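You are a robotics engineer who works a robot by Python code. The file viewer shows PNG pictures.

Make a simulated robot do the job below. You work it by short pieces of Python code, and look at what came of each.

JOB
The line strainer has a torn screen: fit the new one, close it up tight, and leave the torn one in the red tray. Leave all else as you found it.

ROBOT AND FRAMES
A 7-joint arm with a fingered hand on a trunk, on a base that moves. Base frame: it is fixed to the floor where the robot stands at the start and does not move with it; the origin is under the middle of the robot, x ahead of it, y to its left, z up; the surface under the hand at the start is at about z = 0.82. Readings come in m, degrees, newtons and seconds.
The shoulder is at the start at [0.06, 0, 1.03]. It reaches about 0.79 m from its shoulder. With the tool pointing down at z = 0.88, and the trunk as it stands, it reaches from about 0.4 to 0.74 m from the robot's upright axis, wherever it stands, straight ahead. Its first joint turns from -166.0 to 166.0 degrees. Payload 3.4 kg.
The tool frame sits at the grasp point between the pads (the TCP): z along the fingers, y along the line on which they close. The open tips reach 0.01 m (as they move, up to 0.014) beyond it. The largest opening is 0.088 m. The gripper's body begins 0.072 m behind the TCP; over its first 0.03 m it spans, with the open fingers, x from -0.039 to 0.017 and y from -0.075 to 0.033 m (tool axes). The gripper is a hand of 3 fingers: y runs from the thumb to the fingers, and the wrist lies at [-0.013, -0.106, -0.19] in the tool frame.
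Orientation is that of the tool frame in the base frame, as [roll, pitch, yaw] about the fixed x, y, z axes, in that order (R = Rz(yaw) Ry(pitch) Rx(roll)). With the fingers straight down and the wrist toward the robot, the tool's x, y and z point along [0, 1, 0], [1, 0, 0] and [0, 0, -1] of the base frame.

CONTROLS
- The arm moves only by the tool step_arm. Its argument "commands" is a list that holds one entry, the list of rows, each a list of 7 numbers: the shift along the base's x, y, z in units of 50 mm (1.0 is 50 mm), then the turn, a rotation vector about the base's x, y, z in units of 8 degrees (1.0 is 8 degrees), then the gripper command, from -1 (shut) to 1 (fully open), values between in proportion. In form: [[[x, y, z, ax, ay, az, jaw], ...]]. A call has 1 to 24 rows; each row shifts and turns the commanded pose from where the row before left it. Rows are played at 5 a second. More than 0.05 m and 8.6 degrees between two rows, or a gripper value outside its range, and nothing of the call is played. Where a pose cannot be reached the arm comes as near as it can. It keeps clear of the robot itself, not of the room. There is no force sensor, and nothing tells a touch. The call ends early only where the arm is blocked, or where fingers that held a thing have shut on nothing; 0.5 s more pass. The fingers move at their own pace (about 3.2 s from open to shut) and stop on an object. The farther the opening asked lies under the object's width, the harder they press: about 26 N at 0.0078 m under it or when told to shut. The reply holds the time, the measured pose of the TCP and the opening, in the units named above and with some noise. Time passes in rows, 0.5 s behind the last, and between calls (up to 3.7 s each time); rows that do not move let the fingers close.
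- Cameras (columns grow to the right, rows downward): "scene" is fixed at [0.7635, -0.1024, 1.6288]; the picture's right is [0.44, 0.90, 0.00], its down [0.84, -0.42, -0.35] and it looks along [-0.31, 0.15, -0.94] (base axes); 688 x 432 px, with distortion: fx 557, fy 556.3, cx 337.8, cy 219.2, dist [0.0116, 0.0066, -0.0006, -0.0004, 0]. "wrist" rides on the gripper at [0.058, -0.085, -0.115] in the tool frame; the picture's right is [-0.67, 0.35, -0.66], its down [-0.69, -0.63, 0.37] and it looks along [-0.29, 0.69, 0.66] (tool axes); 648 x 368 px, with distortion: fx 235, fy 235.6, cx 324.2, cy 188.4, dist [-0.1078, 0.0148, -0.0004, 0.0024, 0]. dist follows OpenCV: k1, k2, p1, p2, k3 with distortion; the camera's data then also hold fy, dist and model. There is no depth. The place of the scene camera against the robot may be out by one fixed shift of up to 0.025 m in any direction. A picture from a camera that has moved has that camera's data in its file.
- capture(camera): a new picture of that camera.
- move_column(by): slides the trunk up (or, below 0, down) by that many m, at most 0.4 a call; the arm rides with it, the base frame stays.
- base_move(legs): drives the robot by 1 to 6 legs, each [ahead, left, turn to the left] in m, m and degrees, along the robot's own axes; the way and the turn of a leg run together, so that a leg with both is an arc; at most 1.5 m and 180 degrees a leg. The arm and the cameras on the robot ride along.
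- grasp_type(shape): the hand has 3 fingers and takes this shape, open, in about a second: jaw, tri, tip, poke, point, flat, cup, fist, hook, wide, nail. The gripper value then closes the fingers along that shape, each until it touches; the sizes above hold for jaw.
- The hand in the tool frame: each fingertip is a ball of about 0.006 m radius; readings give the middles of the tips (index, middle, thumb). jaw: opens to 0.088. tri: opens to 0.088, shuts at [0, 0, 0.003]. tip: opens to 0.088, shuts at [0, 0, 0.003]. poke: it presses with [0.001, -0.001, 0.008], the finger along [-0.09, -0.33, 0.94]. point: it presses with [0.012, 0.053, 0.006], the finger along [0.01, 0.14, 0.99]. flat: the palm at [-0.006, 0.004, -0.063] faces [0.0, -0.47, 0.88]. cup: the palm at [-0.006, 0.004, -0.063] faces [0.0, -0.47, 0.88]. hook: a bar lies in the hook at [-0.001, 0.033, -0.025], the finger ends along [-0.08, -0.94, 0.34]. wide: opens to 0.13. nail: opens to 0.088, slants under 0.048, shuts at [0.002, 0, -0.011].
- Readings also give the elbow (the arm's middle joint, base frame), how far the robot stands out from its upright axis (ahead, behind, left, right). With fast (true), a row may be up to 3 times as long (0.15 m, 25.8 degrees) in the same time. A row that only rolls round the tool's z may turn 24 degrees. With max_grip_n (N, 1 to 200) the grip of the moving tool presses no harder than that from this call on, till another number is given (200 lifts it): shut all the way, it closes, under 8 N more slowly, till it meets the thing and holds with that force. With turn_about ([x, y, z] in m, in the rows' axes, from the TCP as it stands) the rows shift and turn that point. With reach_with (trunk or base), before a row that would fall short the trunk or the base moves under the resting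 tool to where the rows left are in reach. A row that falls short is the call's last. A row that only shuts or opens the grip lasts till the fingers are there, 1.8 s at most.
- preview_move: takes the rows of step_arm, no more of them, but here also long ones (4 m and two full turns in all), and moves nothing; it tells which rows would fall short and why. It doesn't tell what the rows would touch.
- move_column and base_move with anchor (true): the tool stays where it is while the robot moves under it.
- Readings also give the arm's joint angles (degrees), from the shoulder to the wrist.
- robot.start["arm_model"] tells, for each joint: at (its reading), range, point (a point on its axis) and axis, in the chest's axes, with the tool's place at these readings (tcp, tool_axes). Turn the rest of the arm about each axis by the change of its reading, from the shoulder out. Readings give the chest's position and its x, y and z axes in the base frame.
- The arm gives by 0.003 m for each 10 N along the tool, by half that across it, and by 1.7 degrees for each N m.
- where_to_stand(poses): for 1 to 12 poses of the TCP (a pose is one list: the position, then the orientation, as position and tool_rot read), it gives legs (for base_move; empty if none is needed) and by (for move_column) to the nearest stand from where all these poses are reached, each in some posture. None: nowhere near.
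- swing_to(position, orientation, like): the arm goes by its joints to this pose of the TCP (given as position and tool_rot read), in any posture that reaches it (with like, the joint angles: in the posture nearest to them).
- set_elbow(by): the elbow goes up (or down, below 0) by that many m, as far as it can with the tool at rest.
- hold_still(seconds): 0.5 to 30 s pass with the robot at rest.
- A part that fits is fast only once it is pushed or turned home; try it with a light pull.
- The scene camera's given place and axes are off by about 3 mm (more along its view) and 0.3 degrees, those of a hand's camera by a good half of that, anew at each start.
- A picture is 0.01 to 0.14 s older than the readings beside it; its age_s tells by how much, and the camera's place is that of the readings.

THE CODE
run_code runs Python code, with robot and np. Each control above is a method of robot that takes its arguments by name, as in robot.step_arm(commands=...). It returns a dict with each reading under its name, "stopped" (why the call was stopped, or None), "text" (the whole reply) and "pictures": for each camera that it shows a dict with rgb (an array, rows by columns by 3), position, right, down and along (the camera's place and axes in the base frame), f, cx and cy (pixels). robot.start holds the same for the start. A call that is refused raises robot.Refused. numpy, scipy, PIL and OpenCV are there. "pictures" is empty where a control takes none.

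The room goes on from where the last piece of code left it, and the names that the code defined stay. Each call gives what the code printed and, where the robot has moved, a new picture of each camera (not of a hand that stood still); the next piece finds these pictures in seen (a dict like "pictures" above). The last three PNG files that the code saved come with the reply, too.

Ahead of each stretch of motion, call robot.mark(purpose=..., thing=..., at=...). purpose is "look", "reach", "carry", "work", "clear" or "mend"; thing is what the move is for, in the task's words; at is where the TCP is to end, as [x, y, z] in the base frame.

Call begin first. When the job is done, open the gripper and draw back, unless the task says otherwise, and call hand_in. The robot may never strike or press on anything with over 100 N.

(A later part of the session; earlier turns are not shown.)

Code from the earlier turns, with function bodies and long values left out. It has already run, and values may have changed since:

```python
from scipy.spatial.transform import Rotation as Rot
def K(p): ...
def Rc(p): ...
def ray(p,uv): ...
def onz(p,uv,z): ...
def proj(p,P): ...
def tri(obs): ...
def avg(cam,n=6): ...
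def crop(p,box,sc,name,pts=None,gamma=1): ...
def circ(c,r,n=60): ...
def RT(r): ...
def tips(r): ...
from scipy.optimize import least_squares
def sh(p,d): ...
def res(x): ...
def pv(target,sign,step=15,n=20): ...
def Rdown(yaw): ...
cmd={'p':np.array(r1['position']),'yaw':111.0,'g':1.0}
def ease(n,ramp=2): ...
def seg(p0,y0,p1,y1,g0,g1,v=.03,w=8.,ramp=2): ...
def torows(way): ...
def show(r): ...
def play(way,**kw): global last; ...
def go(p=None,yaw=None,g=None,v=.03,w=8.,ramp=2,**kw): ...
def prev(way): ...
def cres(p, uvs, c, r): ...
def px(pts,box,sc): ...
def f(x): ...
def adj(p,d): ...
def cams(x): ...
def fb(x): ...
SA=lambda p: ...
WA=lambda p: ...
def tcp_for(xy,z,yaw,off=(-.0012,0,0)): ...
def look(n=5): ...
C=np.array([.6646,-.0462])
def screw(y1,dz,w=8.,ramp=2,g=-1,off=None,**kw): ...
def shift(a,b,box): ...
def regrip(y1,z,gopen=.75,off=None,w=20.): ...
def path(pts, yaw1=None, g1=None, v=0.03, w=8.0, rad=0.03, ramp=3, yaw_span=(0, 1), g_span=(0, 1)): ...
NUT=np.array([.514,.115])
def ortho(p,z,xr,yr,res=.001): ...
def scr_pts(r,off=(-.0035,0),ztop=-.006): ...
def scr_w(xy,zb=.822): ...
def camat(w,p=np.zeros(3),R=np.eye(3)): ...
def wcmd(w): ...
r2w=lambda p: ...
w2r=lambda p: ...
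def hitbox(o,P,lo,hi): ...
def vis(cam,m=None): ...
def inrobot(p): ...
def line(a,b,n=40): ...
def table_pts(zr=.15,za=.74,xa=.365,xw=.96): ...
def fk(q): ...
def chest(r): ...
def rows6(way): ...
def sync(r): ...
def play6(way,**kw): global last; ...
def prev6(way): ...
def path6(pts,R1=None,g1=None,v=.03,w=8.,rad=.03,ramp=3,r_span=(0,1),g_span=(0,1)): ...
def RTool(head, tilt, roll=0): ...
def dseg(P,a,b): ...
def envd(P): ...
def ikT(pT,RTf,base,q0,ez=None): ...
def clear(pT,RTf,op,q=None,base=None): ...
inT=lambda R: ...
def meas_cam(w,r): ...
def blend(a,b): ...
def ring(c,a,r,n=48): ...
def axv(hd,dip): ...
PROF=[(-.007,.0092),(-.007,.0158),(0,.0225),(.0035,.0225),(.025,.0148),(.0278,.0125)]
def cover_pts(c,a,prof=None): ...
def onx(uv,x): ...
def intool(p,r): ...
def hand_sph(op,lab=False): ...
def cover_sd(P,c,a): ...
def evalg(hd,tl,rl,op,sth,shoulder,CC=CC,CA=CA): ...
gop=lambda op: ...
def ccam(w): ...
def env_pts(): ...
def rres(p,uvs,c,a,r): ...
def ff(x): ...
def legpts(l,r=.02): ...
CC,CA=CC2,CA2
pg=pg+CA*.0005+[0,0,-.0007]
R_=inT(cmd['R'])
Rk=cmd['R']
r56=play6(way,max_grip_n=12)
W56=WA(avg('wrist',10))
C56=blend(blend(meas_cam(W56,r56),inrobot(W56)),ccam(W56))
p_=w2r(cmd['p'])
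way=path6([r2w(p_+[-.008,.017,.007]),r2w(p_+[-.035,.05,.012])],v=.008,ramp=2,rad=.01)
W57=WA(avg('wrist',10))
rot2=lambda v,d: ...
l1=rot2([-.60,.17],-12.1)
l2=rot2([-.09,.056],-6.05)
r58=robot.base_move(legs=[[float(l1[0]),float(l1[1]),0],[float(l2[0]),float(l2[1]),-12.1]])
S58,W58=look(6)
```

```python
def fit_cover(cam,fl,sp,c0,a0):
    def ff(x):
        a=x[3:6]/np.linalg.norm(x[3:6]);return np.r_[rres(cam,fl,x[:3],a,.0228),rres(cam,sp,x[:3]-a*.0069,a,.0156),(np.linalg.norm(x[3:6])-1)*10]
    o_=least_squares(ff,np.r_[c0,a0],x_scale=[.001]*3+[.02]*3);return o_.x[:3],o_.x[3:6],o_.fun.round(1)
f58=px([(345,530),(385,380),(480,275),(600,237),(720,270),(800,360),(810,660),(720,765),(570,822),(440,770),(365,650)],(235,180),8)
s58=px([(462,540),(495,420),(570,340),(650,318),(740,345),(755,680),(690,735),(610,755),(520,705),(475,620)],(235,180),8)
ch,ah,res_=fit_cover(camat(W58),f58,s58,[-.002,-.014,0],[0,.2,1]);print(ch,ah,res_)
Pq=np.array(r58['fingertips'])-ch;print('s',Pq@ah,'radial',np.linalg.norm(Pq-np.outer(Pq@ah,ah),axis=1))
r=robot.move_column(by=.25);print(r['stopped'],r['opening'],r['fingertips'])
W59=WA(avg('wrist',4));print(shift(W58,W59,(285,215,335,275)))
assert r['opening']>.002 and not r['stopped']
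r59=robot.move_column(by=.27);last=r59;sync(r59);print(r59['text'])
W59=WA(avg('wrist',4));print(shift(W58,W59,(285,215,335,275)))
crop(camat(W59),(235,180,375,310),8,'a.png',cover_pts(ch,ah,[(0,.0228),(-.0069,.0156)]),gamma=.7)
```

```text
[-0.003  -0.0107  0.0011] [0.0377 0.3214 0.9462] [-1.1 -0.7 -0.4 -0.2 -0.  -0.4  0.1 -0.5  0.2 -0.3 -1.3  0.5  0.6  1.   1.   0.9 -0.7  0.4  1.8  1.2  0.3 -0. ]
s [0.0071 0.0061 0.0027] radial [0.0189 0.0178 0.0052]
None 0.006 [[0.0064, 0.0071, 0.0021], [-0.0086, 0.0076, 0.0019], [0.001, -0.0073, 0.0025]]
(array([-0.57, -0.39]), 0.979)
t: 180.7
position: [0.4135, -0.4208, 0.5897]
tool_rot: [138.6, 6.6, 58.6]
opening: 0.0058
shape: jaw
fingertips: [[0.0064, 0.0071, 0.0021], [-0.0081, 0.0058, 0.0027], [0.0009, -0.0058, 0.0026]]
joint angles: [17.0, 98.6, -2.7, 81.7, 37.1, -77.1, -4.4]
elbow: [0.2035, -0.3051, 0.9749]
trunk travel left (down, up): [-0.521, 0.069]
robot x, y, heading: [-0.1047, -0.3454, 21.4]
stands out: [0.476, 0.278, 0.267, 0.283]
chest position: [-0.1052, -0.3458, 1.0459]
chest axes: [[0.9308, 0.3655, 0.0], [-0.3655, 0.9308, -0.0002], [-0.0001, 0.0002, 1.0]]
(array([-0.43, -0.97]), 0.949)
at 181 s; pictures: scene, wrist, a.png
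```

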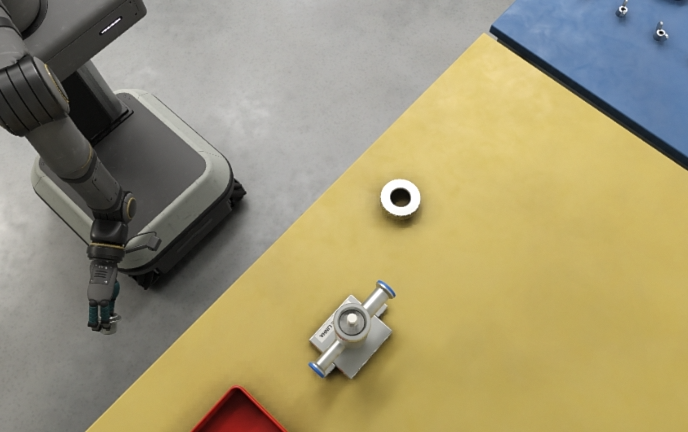

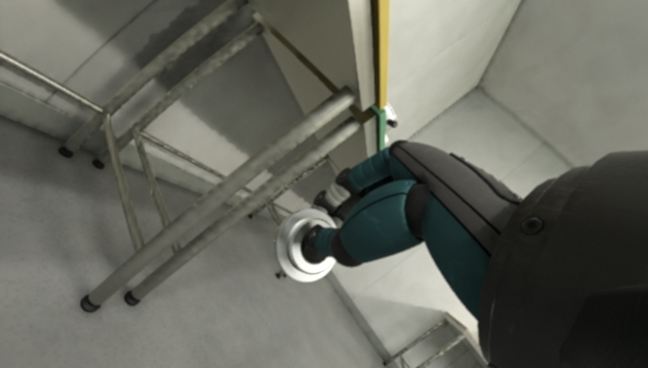

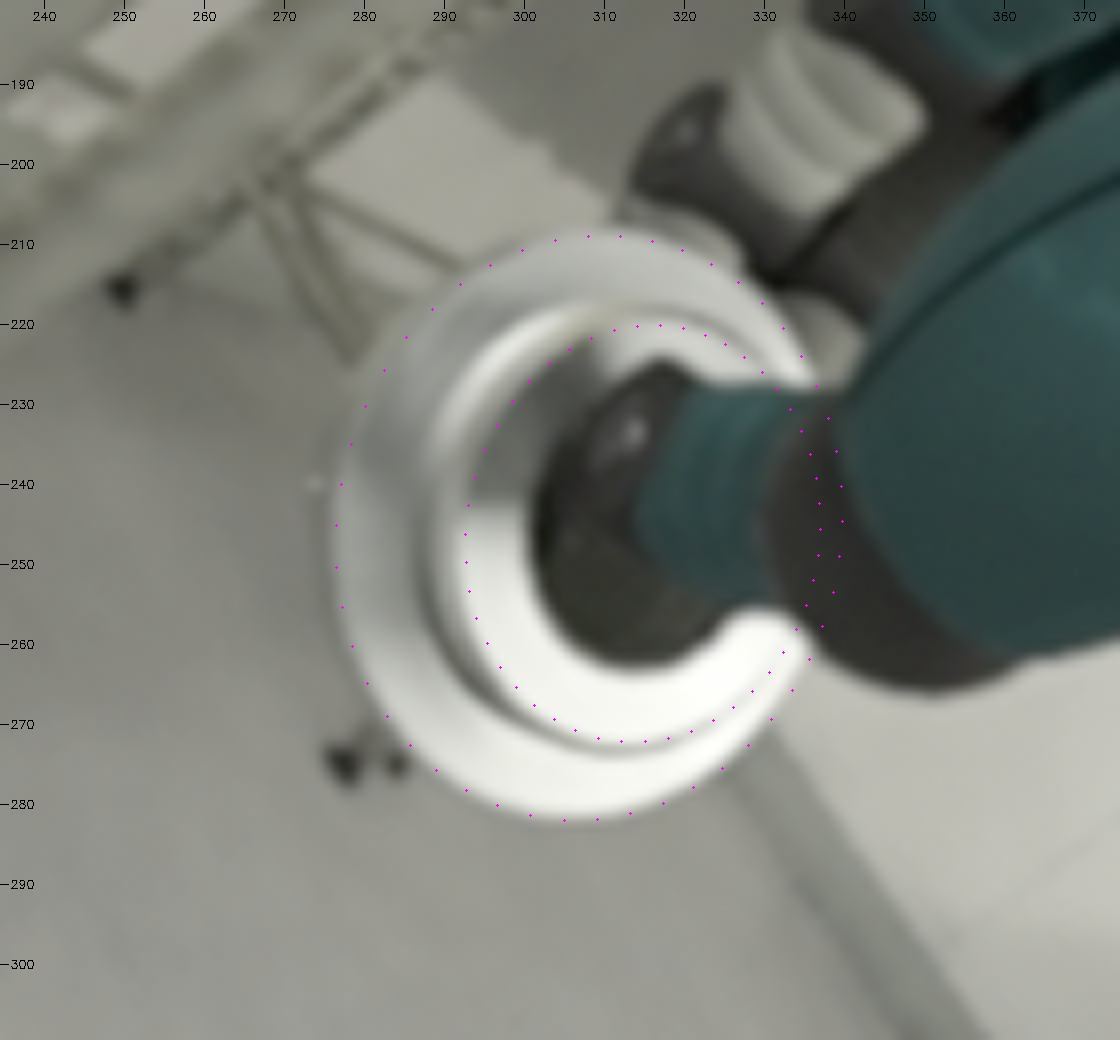

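```python
ZT=.8235;CT=w2r([*C,0]);print('strainer T',CT,'nut T',w2r([*NUT,0]))
axN=w2r(r59['chest position']);axG=np.array([.08,.25,axN[2]]);dG=axG-axN;print(dG)
def Rside(hd,beta):
    # pinch level; the hand leans by beta toward its +x side (camera up); hd: heading of tool y
    return RTool(hd,0)*Rot.from_euler('y',-beta,degrees=True)
print(inT(Rside(0,55)))
Rl=RTool(85,45);pl=np.array([.59,.31,ZT+.0215])-inT(Rl)@ch
pre=pl+[0,0,.17]
def rel(p): return r2w(np.array(p)-dG)
way=path6([r2w([.17,-.15,.85]),rel(pre)],R1=Rl,v=.035,rad=.15)
print(len(way));prev6(way)
seq=[way[len(way)//2],way[-1],(rel(pl),Rl,-1),(rel(pl+[0,-.035,.02]),Rl,-1),(rel(pl+[0,-.03,.08]),RTool(60,30),-1),(rel(pl+[0,0,.09]),RTool(20,0),-1),(rel(pl+[0,.04,.06]),Rside(-5,55),-1),(rel([.59,.327,ZT+.017]),Rside(-5,55),-1),(rel([.58,.25,1.0]),Rside(-5,10),-1),(rel([.52,0,1.02]),Rside(-5,-54),-1),(rel([.52,0,.96]),Rside(-5,-54),-1)]
prev6(seq)
q=np.radians(r59['joint angles'])
for p_,R_,_ in seq:
    q,e=ikT(w2r(p_)+dG,inT(R_),axG,q);J=fk(q)[2]+axG;print(np.degrees(q).round(0),round(e,3),'elbow',J[3].round(3),'wrist',J[5].round(3),'cam',(w2r(p_)+dG+inT(R_)@[.06,-.093,-.122]).round(3))
```

```text
strainer T [0.5195 0.0002 0.    ] nut T [0.4367 0.2047 0.    ]
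[0.3865 0.2536 0.    ]
[[ 0.      1.     -0.    ]
 [ 0.5736 -0.     -0.8192]
 [-0.8192  0.     -0.5736]]
21
every row is in reach
every row is in reach
[ -3.  57. -44. 124. -43. -97.  29.] 0.0 elbow [0.373 0.238 1.168] wrist [0.371 0.044 0.923] cam [0.397 0.13  0.878]
[ -11.   46.  -41.   86.  -82. -114.   53.] 0.0 elbow [0.345 0.267 1.21 ] wrist [0.582 0.108 1.083] cam [0.515 0.171 1.044]
[  -0.   66.  -26.   80.  -85. -106.   35.] 0.001 elbow [0.391 0.236 1.124] wrist [0.582 0.108 0.913] cam [0.515 0.171 0.874]
[   3.   65.  -28.   78.  -87. -109.   37.] 0.0 elbow [0.388 0.22  1.129] wrist [0.582 0.073 0.933] cam [0.515 0.136 0.894]
[-13.  35. -38. 110. -84. -82.  45.] 0.0 elbow [0.314 0.267 1.243] wrist [0.505 0.119 1.045] cam [0.465 0.194 0.992]
[ -59.   22.  -62.  116. -114.  -31.  113.] 0.0 elbow [0.224 0.328 1.282] wrist [0.492 0.269 1.133] cam [0.48  0.342 1.065]
[ -88.  103.  -99.   94. -128.  -59.  172.] 0.0 elbow [0.185 0.502 0.991] wrist [0.495 0.514 1.033] cam [0.507 0.499 0.934]
[ -87.  117.  -96.   96. -114.  -58.  172.] 0.0 elbow [0.186 0.481 0.93 ] wrist [0.497 0.484 0.96 ] cam [0.509 0.469 0.861]
[ -73.   74. -108.  115.  -94.  -66.  133.] 0.0 elbow [0.242 0.477 1.127] wrist [0.476 0.28  1.189] cam [0.494 0.338 1.11 ]
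[  19.   54.  -61.   80.  -82. -111.  124.] 0.001 elbow [0.338 0.148 1.187] wrist [ 0.4   -0.151  1.121] cam [ 0.422 -0.055  1.14 ]
[  20.   60.  -58.   82.  -80. -108.  117.] 0.0 elbow [0.35  0.14  1.162] wrist [ 0.4   -0.151  1.061] cam [ 0.422 -0.055  1.08 ]
at 181 s; pictures: scene, wrist
```

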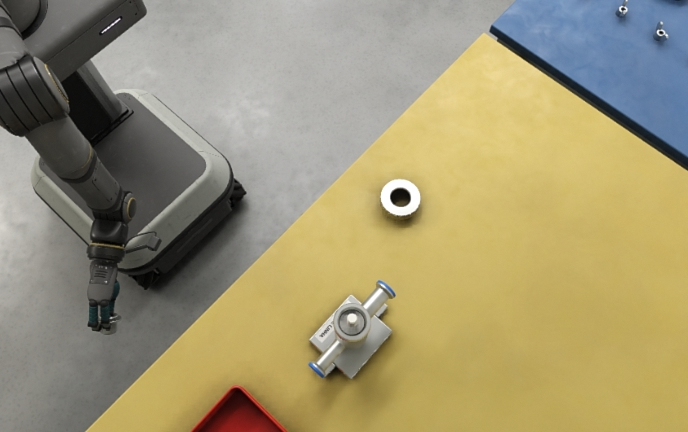

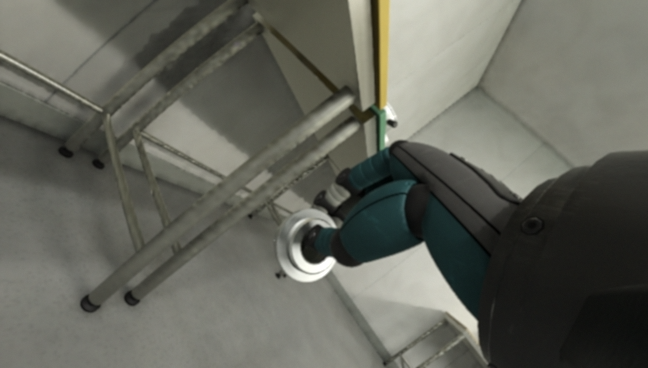

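```python
axG=np.array([.09,.23,axN[2]]);dG=axG-axN
Rl=RTool(85,45);pl=np.array([.62,.345,ZT+.0215])-inT(Rl)@ch
pre=pl+[0,0,.13]
way=path6([r2w([.17,-.13,.85]),rel(pre)],R1=Rl,v=.035,rad=.15)
seq=[way[len(way)//2],way[-1],(rel(pl),Rl,-1),(rel(pl+[0,-.035,.02]),Rl,-1),(rel(pl+[0,-.03,.08]),RTool(60,30),-1),(rel(pl+[0,0,.09]),RTool(20,0),-1),(rel(pl+[0,.04,.06]),Rside(-5,48),-1),(rel([.62,.362,ZT+.017]),Rside(-5,48),-1),(rel([.58,.25,1.0]),Rside(-30,0),-1),(rel([.52,0,1.02]),Rside(-75,-61),-1),(rel([.52,0,.96]),Rside(-75,-61),-1)]
prev6(way);prev6(seq)
r60=play6(way)
W60=WA(avg('wrist',3));print(shift(W59,W60,(285,215,335,275)))
assert r60['opening']>.002
l=rot2(dG[:2],-.2)
r61=robot.base_move(legs=[[float(l[0]),float(l[1]),-.4]]);last=r61;sync(r61)
print(r61['text']);print(w2r(r61['position']),w2r(r61['chest position']),w2r(r61['elbow']))
S61,W61=look(6)
crop(camat(W61),(235,180,375,310),8,'a.png',cover_pts(ch,ah,[(0,.0228),(-.0069,.0156)]))
u,v=proj(S61,r61['position'])[0].astype(int)
PROF=[(-.0069,.010),(-.0069,.0158),(0,.0228),(.0035,.0228),(.025,.0148),(.0278,.0125)]
crop(intool(S61,r61),(u-50,v-45,u+50,v+45),10,'b.png',cover_pts(ch,ah))
```

```text
every row is in reach
would fall short: row 8 (row 8: joint 2, 7 at its end (1 is at the shoulder); short by 0.05 m and 1.0 degrees; another posture of the arm reaches the last pose; with reach_with the robot looks for a place from which the rows are in reach)
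{'t': 185.4, 'position': [0.3436, -0.0436, 0.9821], 'tool_rot': [135.0, -0.2, -164.0], 'opening': 0.0058, 'fingertips': [[0.0064, 0.0071, 0.0021], [-0.0081, 0.0058, 0.0027], [0.0009, -0.0058, 0.0026]], 'joint angles': [-12.2, 49.4, -33.2, 84.8, -80.4, -104.5, 50.8], 'stopped': None}
T-frame: cmd [0.221  0.1185 0.9833] meas [0.2207 0.1177 0.9821] elbow [-0.034   0.0243  1.1964] rot err [-0.1  0.2 -0. ]
(array([1.52, 2.7 ]), 0.751)
t: 188.3
position: [0.6308, 0.3091, 0.9825]
tool_rot: [134.9, -0.2, -164.9]
opening: 0.0057
shape: jaw
fingertips: [[0.0064, 0.0071, 0.0021], [-0.0083, 0.0055, 0.0008], [0.0015, -0.006, 0.0021]]
joint angles: [-12.2, 49.4, -33.2, 84.9, -80.3, -104.4, 50.7]
elbow: [0.4292, 0.1343, 1.1955]
trunk travel left (down, up): [-0.522, 0.068]
robot x, y, heading: [0.1877, 0.0109, 20.7]
stands out: [0.577, 0.272, 0.277, 0.28]
chest position: [0.1795, 0.0109, 1.0499]
chest axes: [[0.9353, 0.3539, 0.0001], [-0.3539, 0.9353, -0.0003], [-0.0002, 0.0002, 1.0]]
[0.6153 0.3441 0.9825] [0.0871 0.2274 1.0499] [0.3644 0.2531 1.1955]
at 188 s; pictures: scene, wrist, a.png, b.png
```

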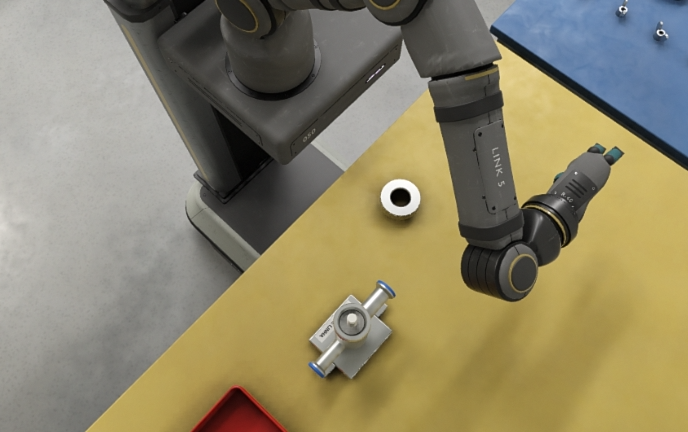

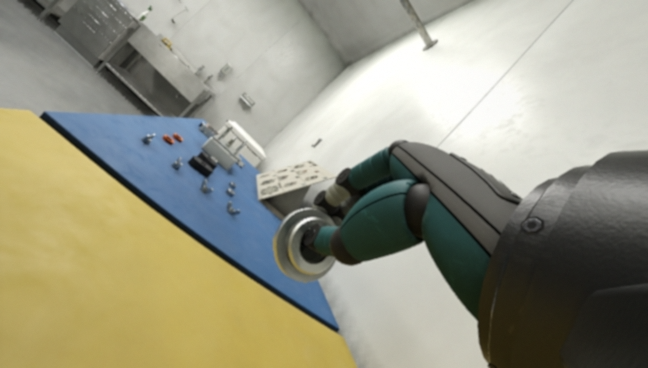

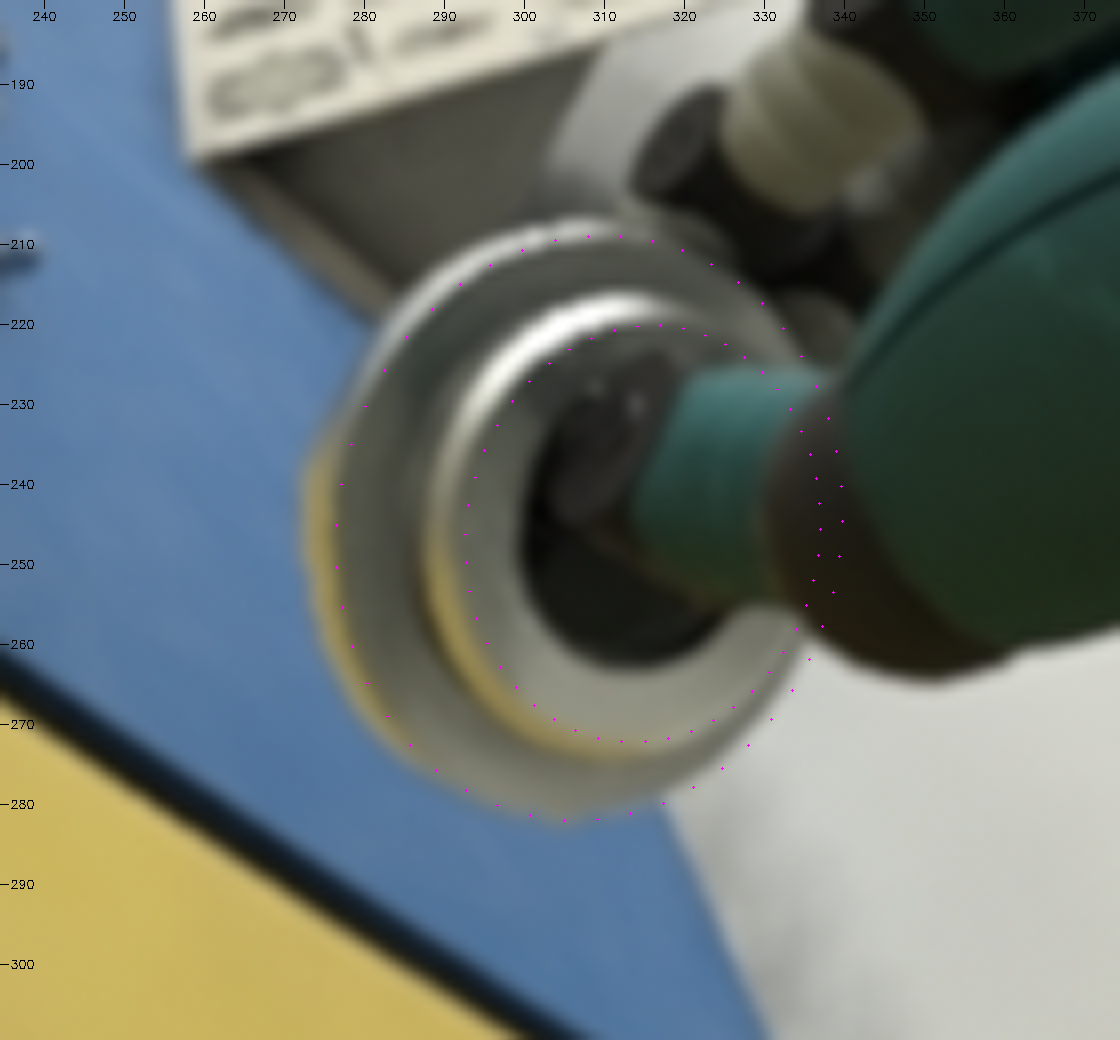

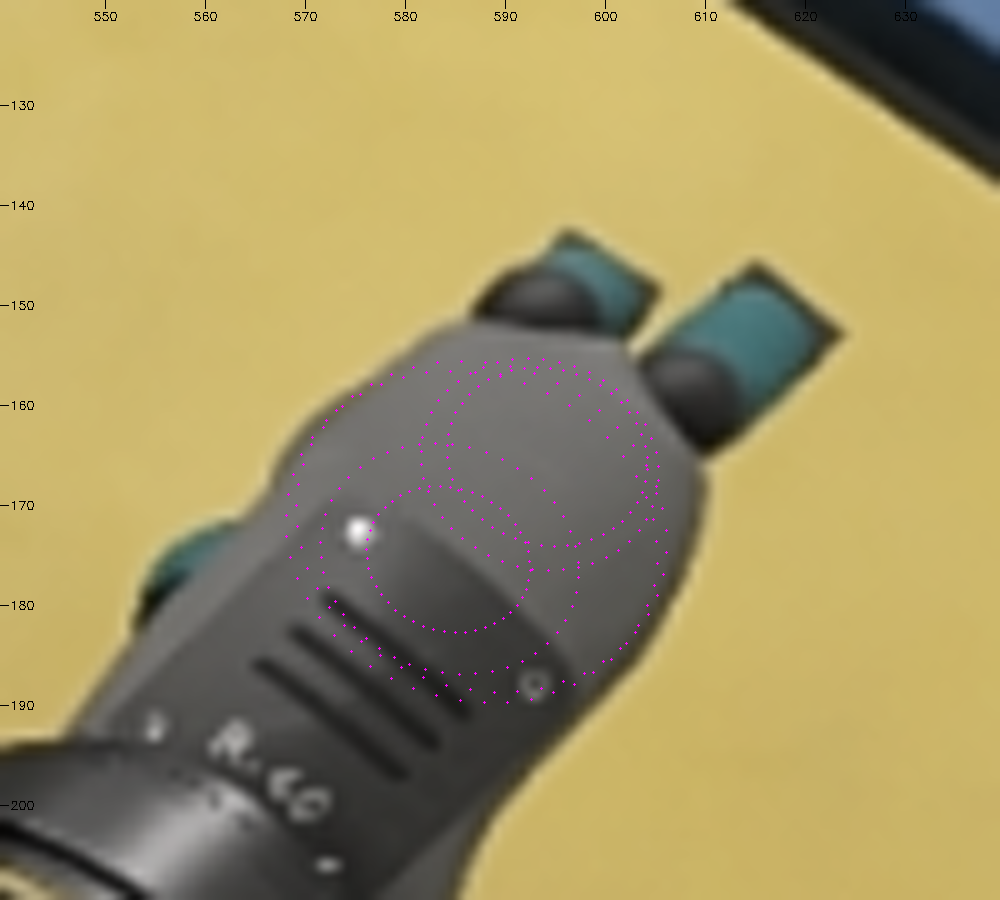

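```python
f61=px([(333,520),(372,375),(470,265),(590,228),(720,265),(790,355),(800,660),(705,765),(565,818),(435,770),(358,650)],(235,180),8)
s61=px([(455,540),(490,410),(565,335),(640,315),(685,735),(605,752),(515,705),(468,620)],(235,180),8)
ch,ah,res_=fit_cover(camat(W61),f61,s61,ch,ah);print(ch,ah,res_)
Rl=RTool(85,47);R_=inT(Rl)
low=(cover_pts(ch,ah)@R_.T)[:,2].reshape(len(PROF),-1).min(1);print(low,'dip',np.degrees(np.arcsin(-(R_@ah)[2])))
pl=np.array([.618,.35,ZT-low.min()]);H=hand_sph(.005);print(pl,'hand clearance',((pl+H[:,:3]@R_.T)[:,2]-H[:,3]-ZT).min())
way=path6([r2w(pl+[0,0,.012])],R1=Rl,v=.02)+[(r2w(pl+[0,0,dz]),Rl,-1) for dz in(.008,.005,.002,0)]
prev6(way)
r62=play6(way)
S62,W62=look(4)
crop(camat(W62),(235,180,375,310),8,'a.png',cover_pts(ch,ah))
```

```text
[-0.0018 -0.0115  0.0003] [0.0544 0.3175 0.9467] [-0.8 -0.4  0.1  0.1  0.3 -0.8  0.2 -0.7 -0.1 -0.5 -1.6  0.3  0.6  0.9  0.7  0.7  1.6  1.   0.3  0. ]
[-0.0148 -0.0201 -0.0293 -0.0308 -0.0324 -0.0315] dip 24.423777712160405
[0.618  0.35   0.8559] hand clearance 0.016917330850354406
every row is in reach
{'t': 191.2, 'position': [0.6327, 0.3153, 0.8555], 'tool_rot': [133.4, 0.2, -164.3], 'opening': 0.0057, 'fingertips': [[0.0039, 0.0065, 0.0019], [-0.009, 0.006, 0.0023], [0.0006, -0.0062, 0.0027]], 'joint angles': [-5.5, 67.9, -23.6, 76.1, -79.4, -101.4, 39.0], 'stopped': None}
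T-frame: cmd [0.618  0.35   0.8559] meas [0.6193 0.3492 0.8555] elbow [0.4021 0.236  1.1166] rot err [-0.3 -0.3 -0.3]
at 191 s; pictures: scene, wrist, a.png
```

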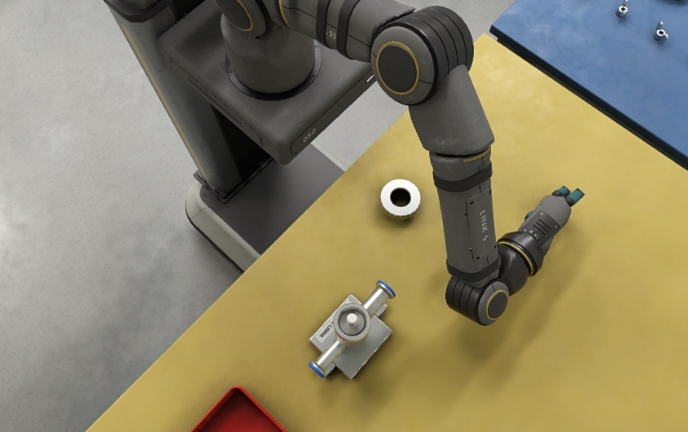

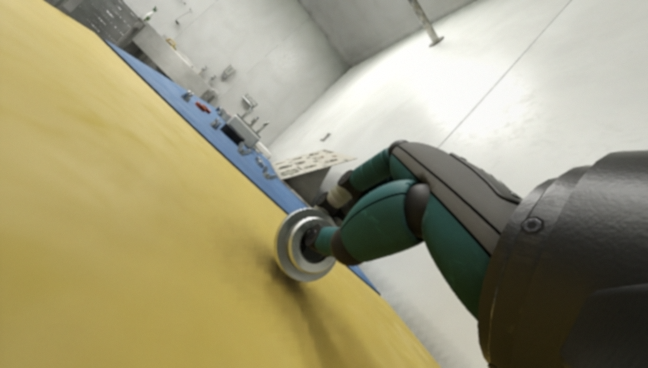

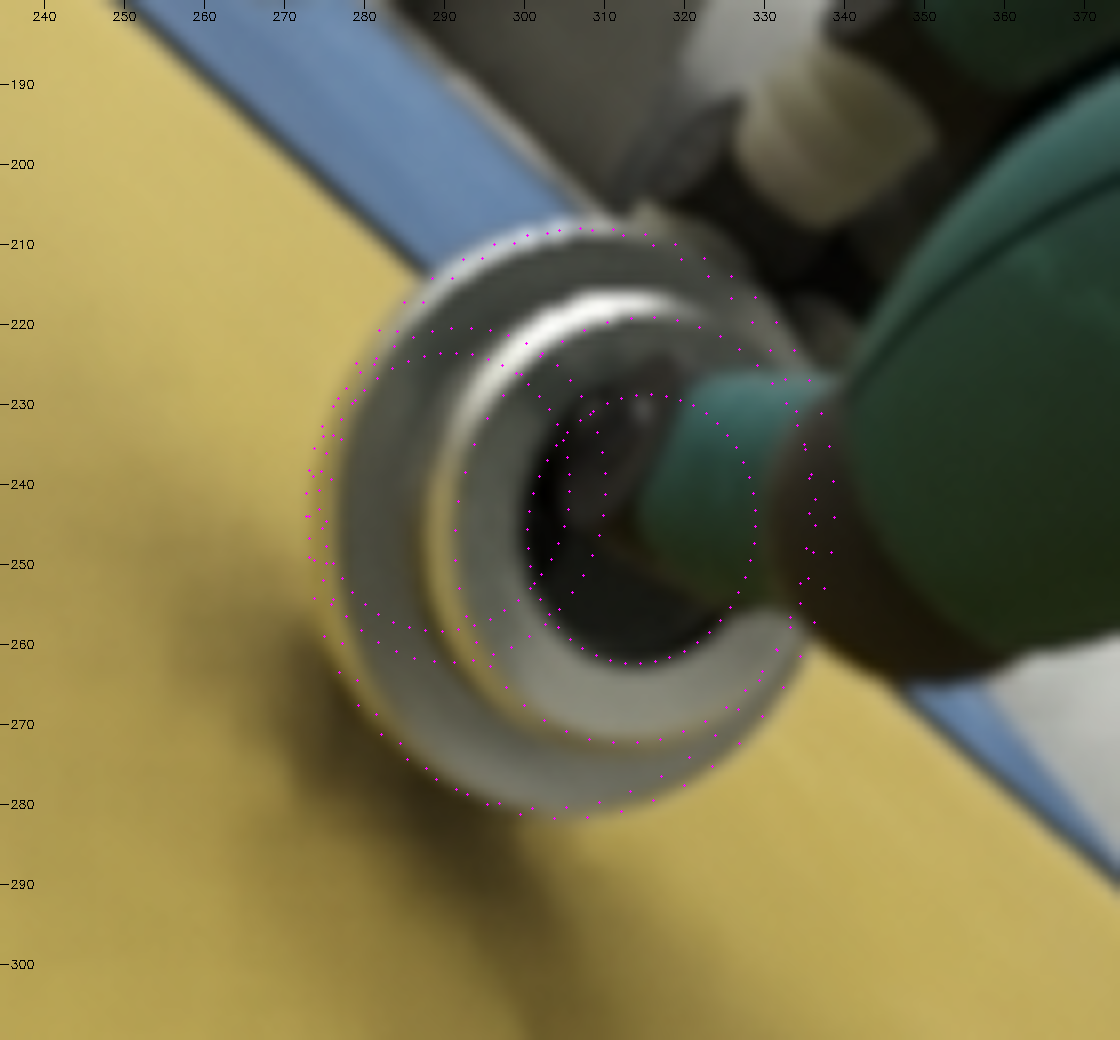

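```python
R_=inT(Rl)
way=[(r2w(pl+R_@[dx,dy,0]+[0,0,dz]),Rl,gop(op) if op>0 else -1) for dx,dy,dz,op in((0,0,-.001,-1),(0,0,-.001,.013),(0,.0003,-.001,.013),(-.0005,.002,-.0005,.0165),(-.001,.004,0,.020),(-.001,.0058,0,.0235),(-.001,.0058,0,.0235))]
r63=play6(way)
S63,W63=look(5)
crop(camat(W63),(235,180,375,310),8,'a.png',np.array(r63['fingertips']),gamma=.7)
```

```text
{'t': 193.9, 'position': [0.631, 0.3204, 0.8593], 'tool_rot': [133.1, -0.3, -163.8], 'opening': 0.025, 'fingertips': [[0.0048, 0.0171, 0.0031], [-0.0092, 0.0164, 0.0024], [0.0004, -0.02, 0.002]], 'joint angles': [-5.7, 67.7, -23.3, 75.5, -79.5, -101.4, 40.0], 'stopped': None}
T-frame: cmd [0.6193 0.3539 0.8601] meas [0.6195 0.3545 0.8593] elbow [0.4015 0.2373 1.1166] rot err [-0.2  0.3  0.2]
at 194 s; pictures: scene, wrist, a.png
```

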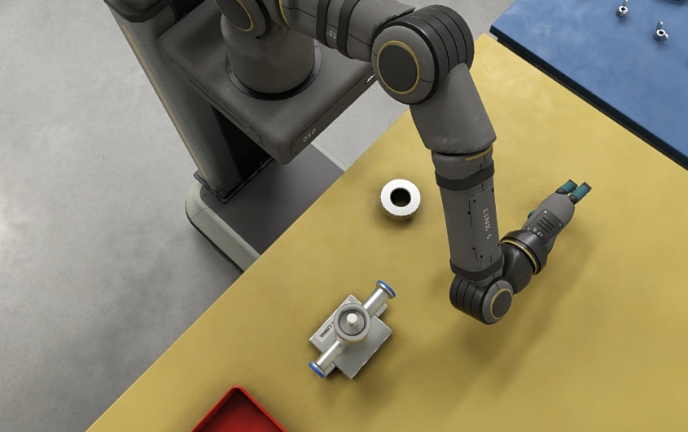

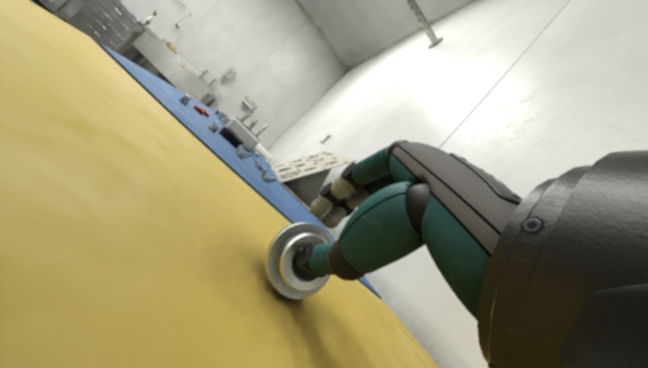

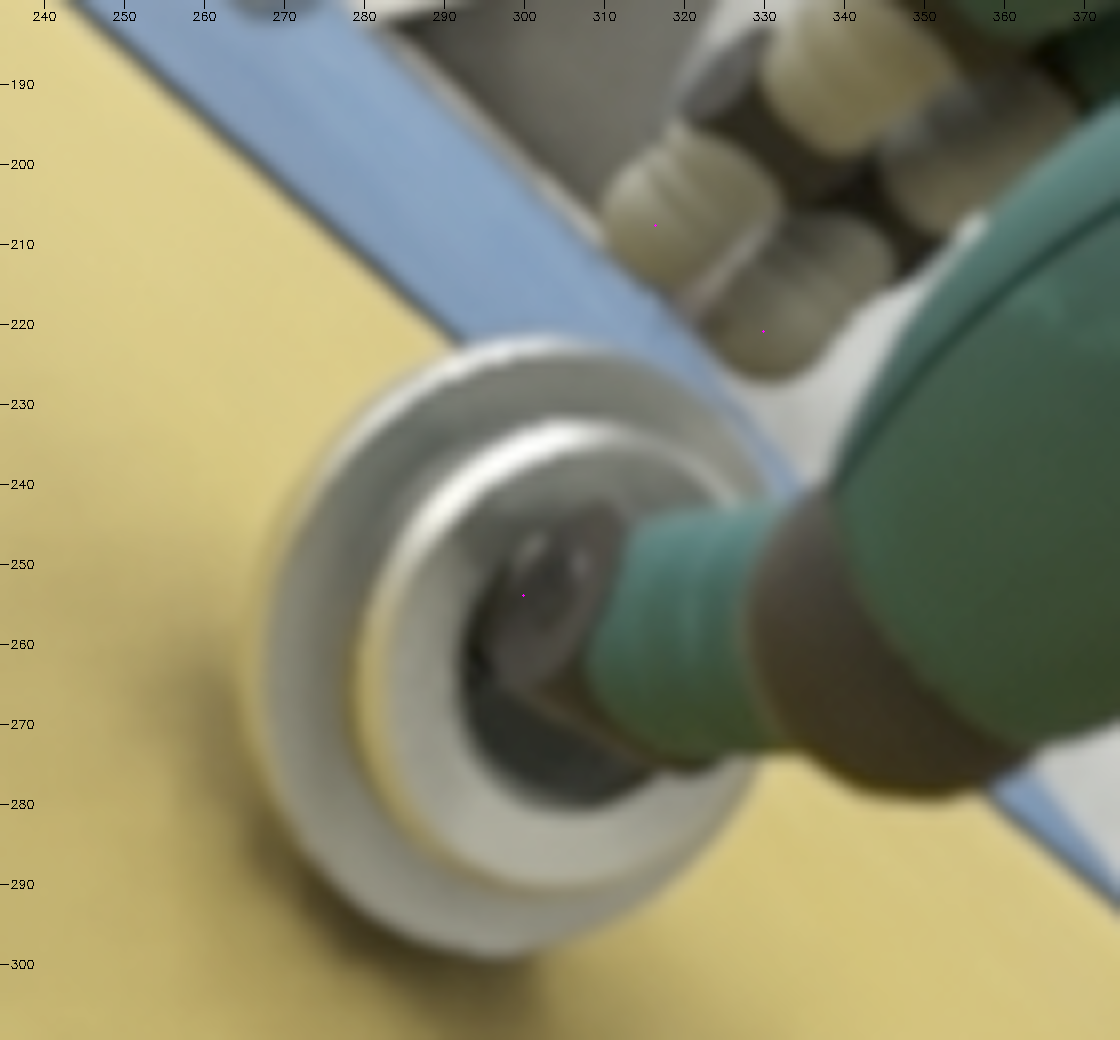

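```python
f63=px([(262,670),(295,520),(390,405),(535,350),(660,372),(745,450),(745,800),(650,910),(495,955),(360,905),(285,800)],(235,180),8)
s63=px([(385,680),(415,560),(490,475),(590,440),(690,470),(680,840),(545,880),(450,840),(400,760)],(235,180),8)
c3,a3,res_=fit_cover(camat(W63),f63,s63,[-.002,-.02,0],ah);print(c3,a3,res_)
R_=inT(cmd['R']);pT=w2r(cmd['p'])
print('lowest',(pT+cover_pts(c3,a3)@R_.T)[:,2].reshape(len(PROF),-1).min(1),'centre',pT+R_@c3,'axis',R_@a3)
Pq=np.array([0,-.0187,.0025])-c3;print('thumb s',Pq@a3,'radial',Pq-(Pq@a3)*a3, R_@(Pq-(Pq@a3)*a3))
crop(camat(W63),(235,180,375,310),8,'a.png',cover_pts(c3,a3),gamma=.7)
```

```text
[-0.0038 -0.0215  0.0028] [0.0187 0.3347 0.9422] [-0.7 -0.2 -0.4 -0.5  0.1 -0.  -0.7  0.   0.1  0.1 -0.4  0.4  0.4  0.4  0.6  0.5  0.4  0.2  0.5  0.2 -0. ]
lowest [0.8361 0.8307 0.8216 0.8202 0.819  0.82  ] centre [0.622  0.3409 0.8425] axis [ 0.0614  0.9154 -0.3978]
thumb s 0.0007457459288396654 radial [ 0.0038  0.0026 -0.001 ] [-0.0037  0.0014  0.0025]
at 194 s; pictures: a.png
```

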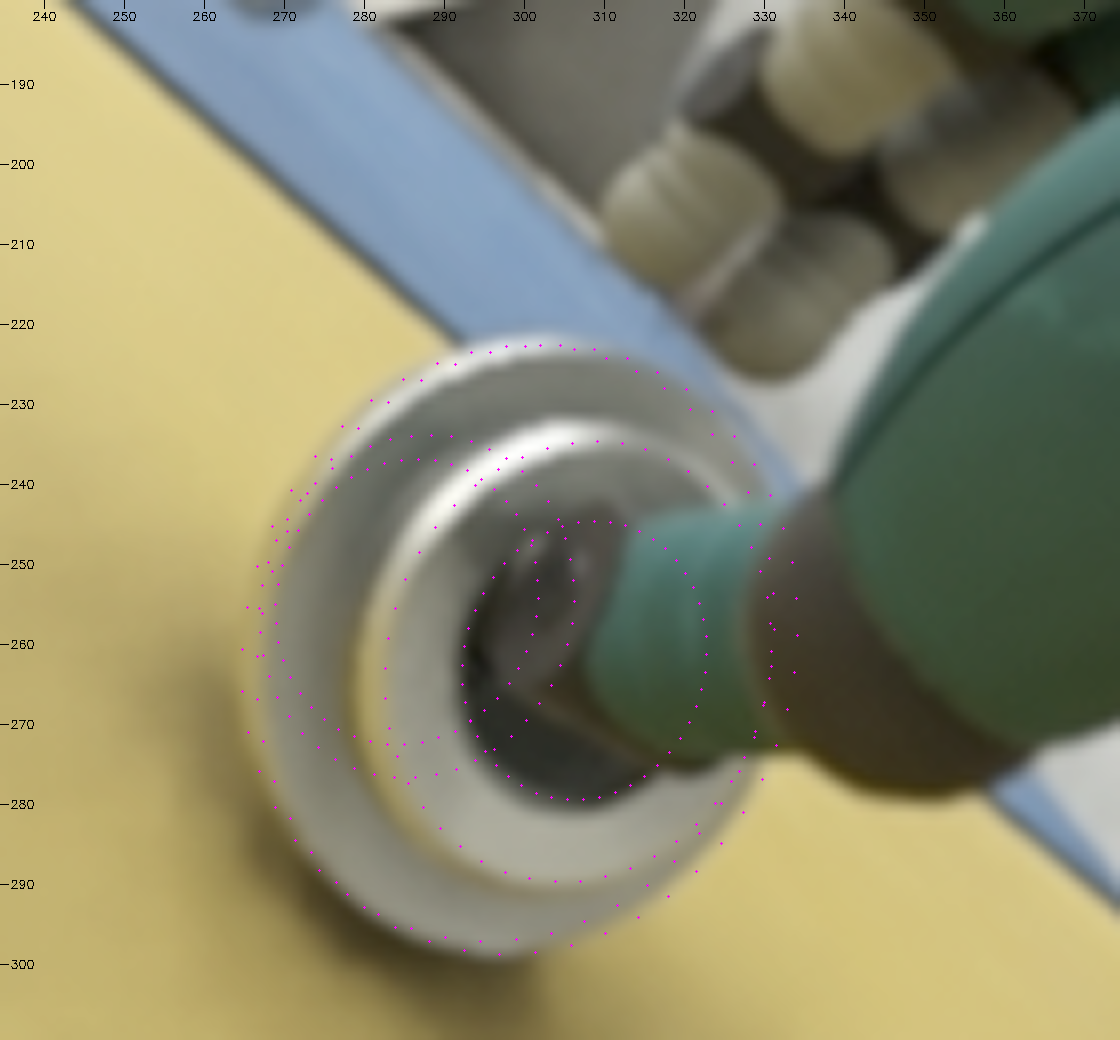

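```python
aT=R_@a3
r64=play6([(r2w(pT+np.array([.003,-.0012,-.0028])*t-aT*.002*t),Rl,cmd['g']) for t in(.4,.8,1)])
S64,W64=look(5)
crop(ccam(W64),(235,180,375,310),8,'a.png',pT+cover_pts(c3,a3)@R_.T,gamma=.7)
```

```text
{'t': 195.3, 'position': [0.6364, 0.317, 0.8576], 'tool_rot': [133.2, -0.2, -163.9], 'opening': 0.0231, 'fingertips': [[0.0048, 0.0171, 0.0031], [-0.0092, 0.0164, 0.0024], [0.0009, -0.0182, 0.0035]], 'joint angles': [-5.1, 68.5, -23.3, 74.1, -79.5, -101.6, 40.5], 'stopped': None}
T-frame: cmd [0.6222 0.3508 0.8581] meas [0.6233 0.3494 0.8576] elbow [0.403  0.2366 1.1135] rot err [-0.2  0.1  0.1]
at 195 s; pictures: scene, wrist, a.png
```

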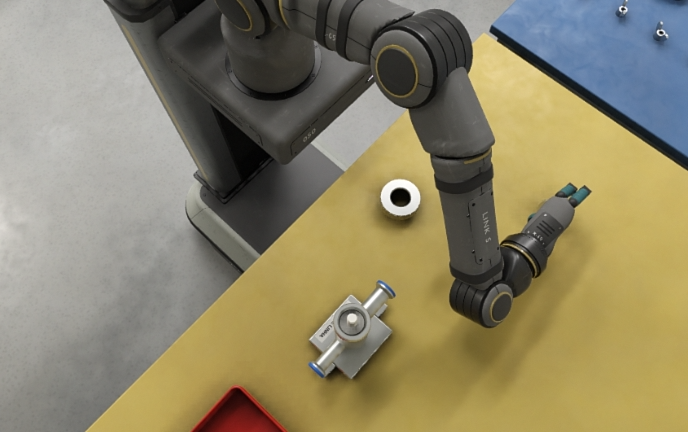

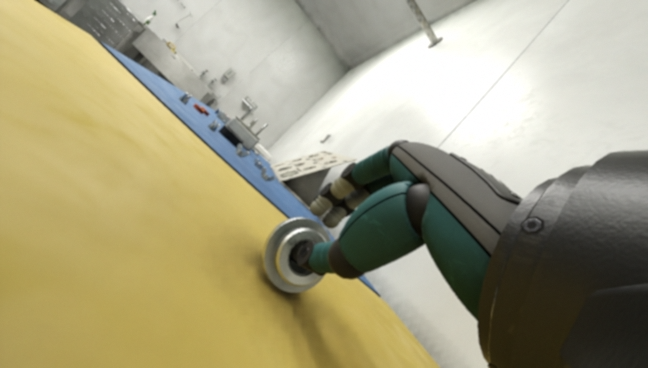

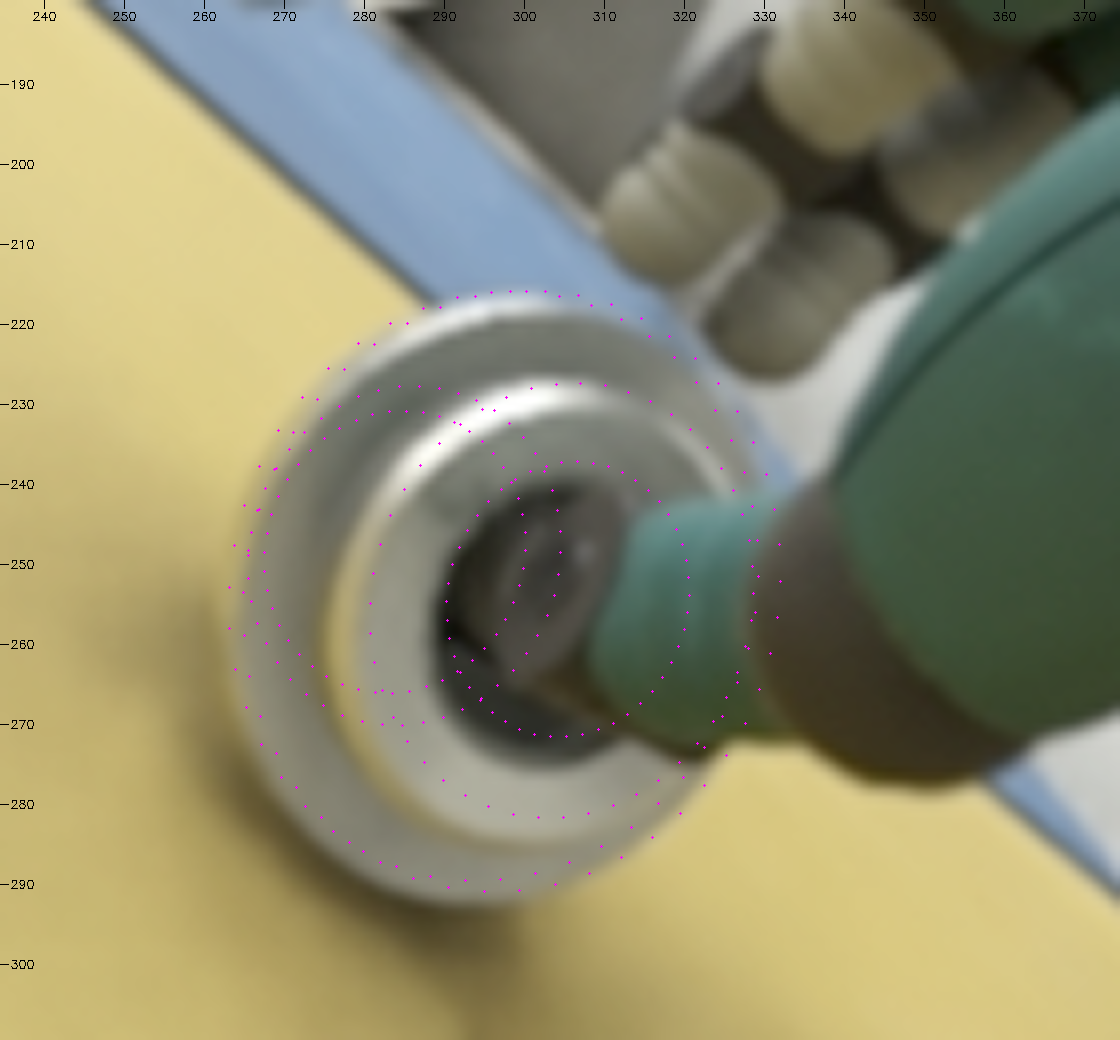

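```python
pT=w2r(cmd['p']);aW=axv(86,18)
way=[(r2w(pT-aW*d_+[0,0,-.0004]),Rl,cmd['g']) for d_ in(.003,.008,.014,.021,.028)]
way+=[(r2w(pT-aW*d_+[0,0,dz]),RTool(85-k_,47-k_*.7),cmd['g']) for d_,dz,k_ in((.034,.005,0),(.037,.016,1),(.037,.033,4),(.035,.053,9),(.032,.073,15),(.029,.088,20),(.027,.097,23))]
r65=play6(way)
S65,W65=look(6)
crop(inrobot(S65),(505,185,575,250),14,'a.png',cover_pts(np.array([.622,.341,.842]),axv(86,19)))
crop(ccam(W65),(150,170,330,330),6,'b.png',cover_pts(np.array([.622,.341,.842]),axv(86,19)))
```

```text
{'t': 198.4, 'position': [0.6436, 0.2931, 0.9626], 'tool_rot': [149.0, 0.0, 173.1], 'opening': 0.0233, 'fingertips': [[0.0048, 0.0171, 0.0031], [-0.0092, 0.0164, 0.0024], [0.0002, -0.0183, 0.0034]], 'joint angles': [-16.8, 32.8, -32.6, 105.0, -83.8, -75.3, 51.1], 'stopped': None}
T-frame: cmd [0.6204 0.3252 0.9635] meas [0.6215 0.3245 0.9626] elbow [0.3082 0.2562 1.2533] rot err [ 0.1 -0.   0.1]
at 198 s; pictures: scene, wrist, a.png, b.png
```

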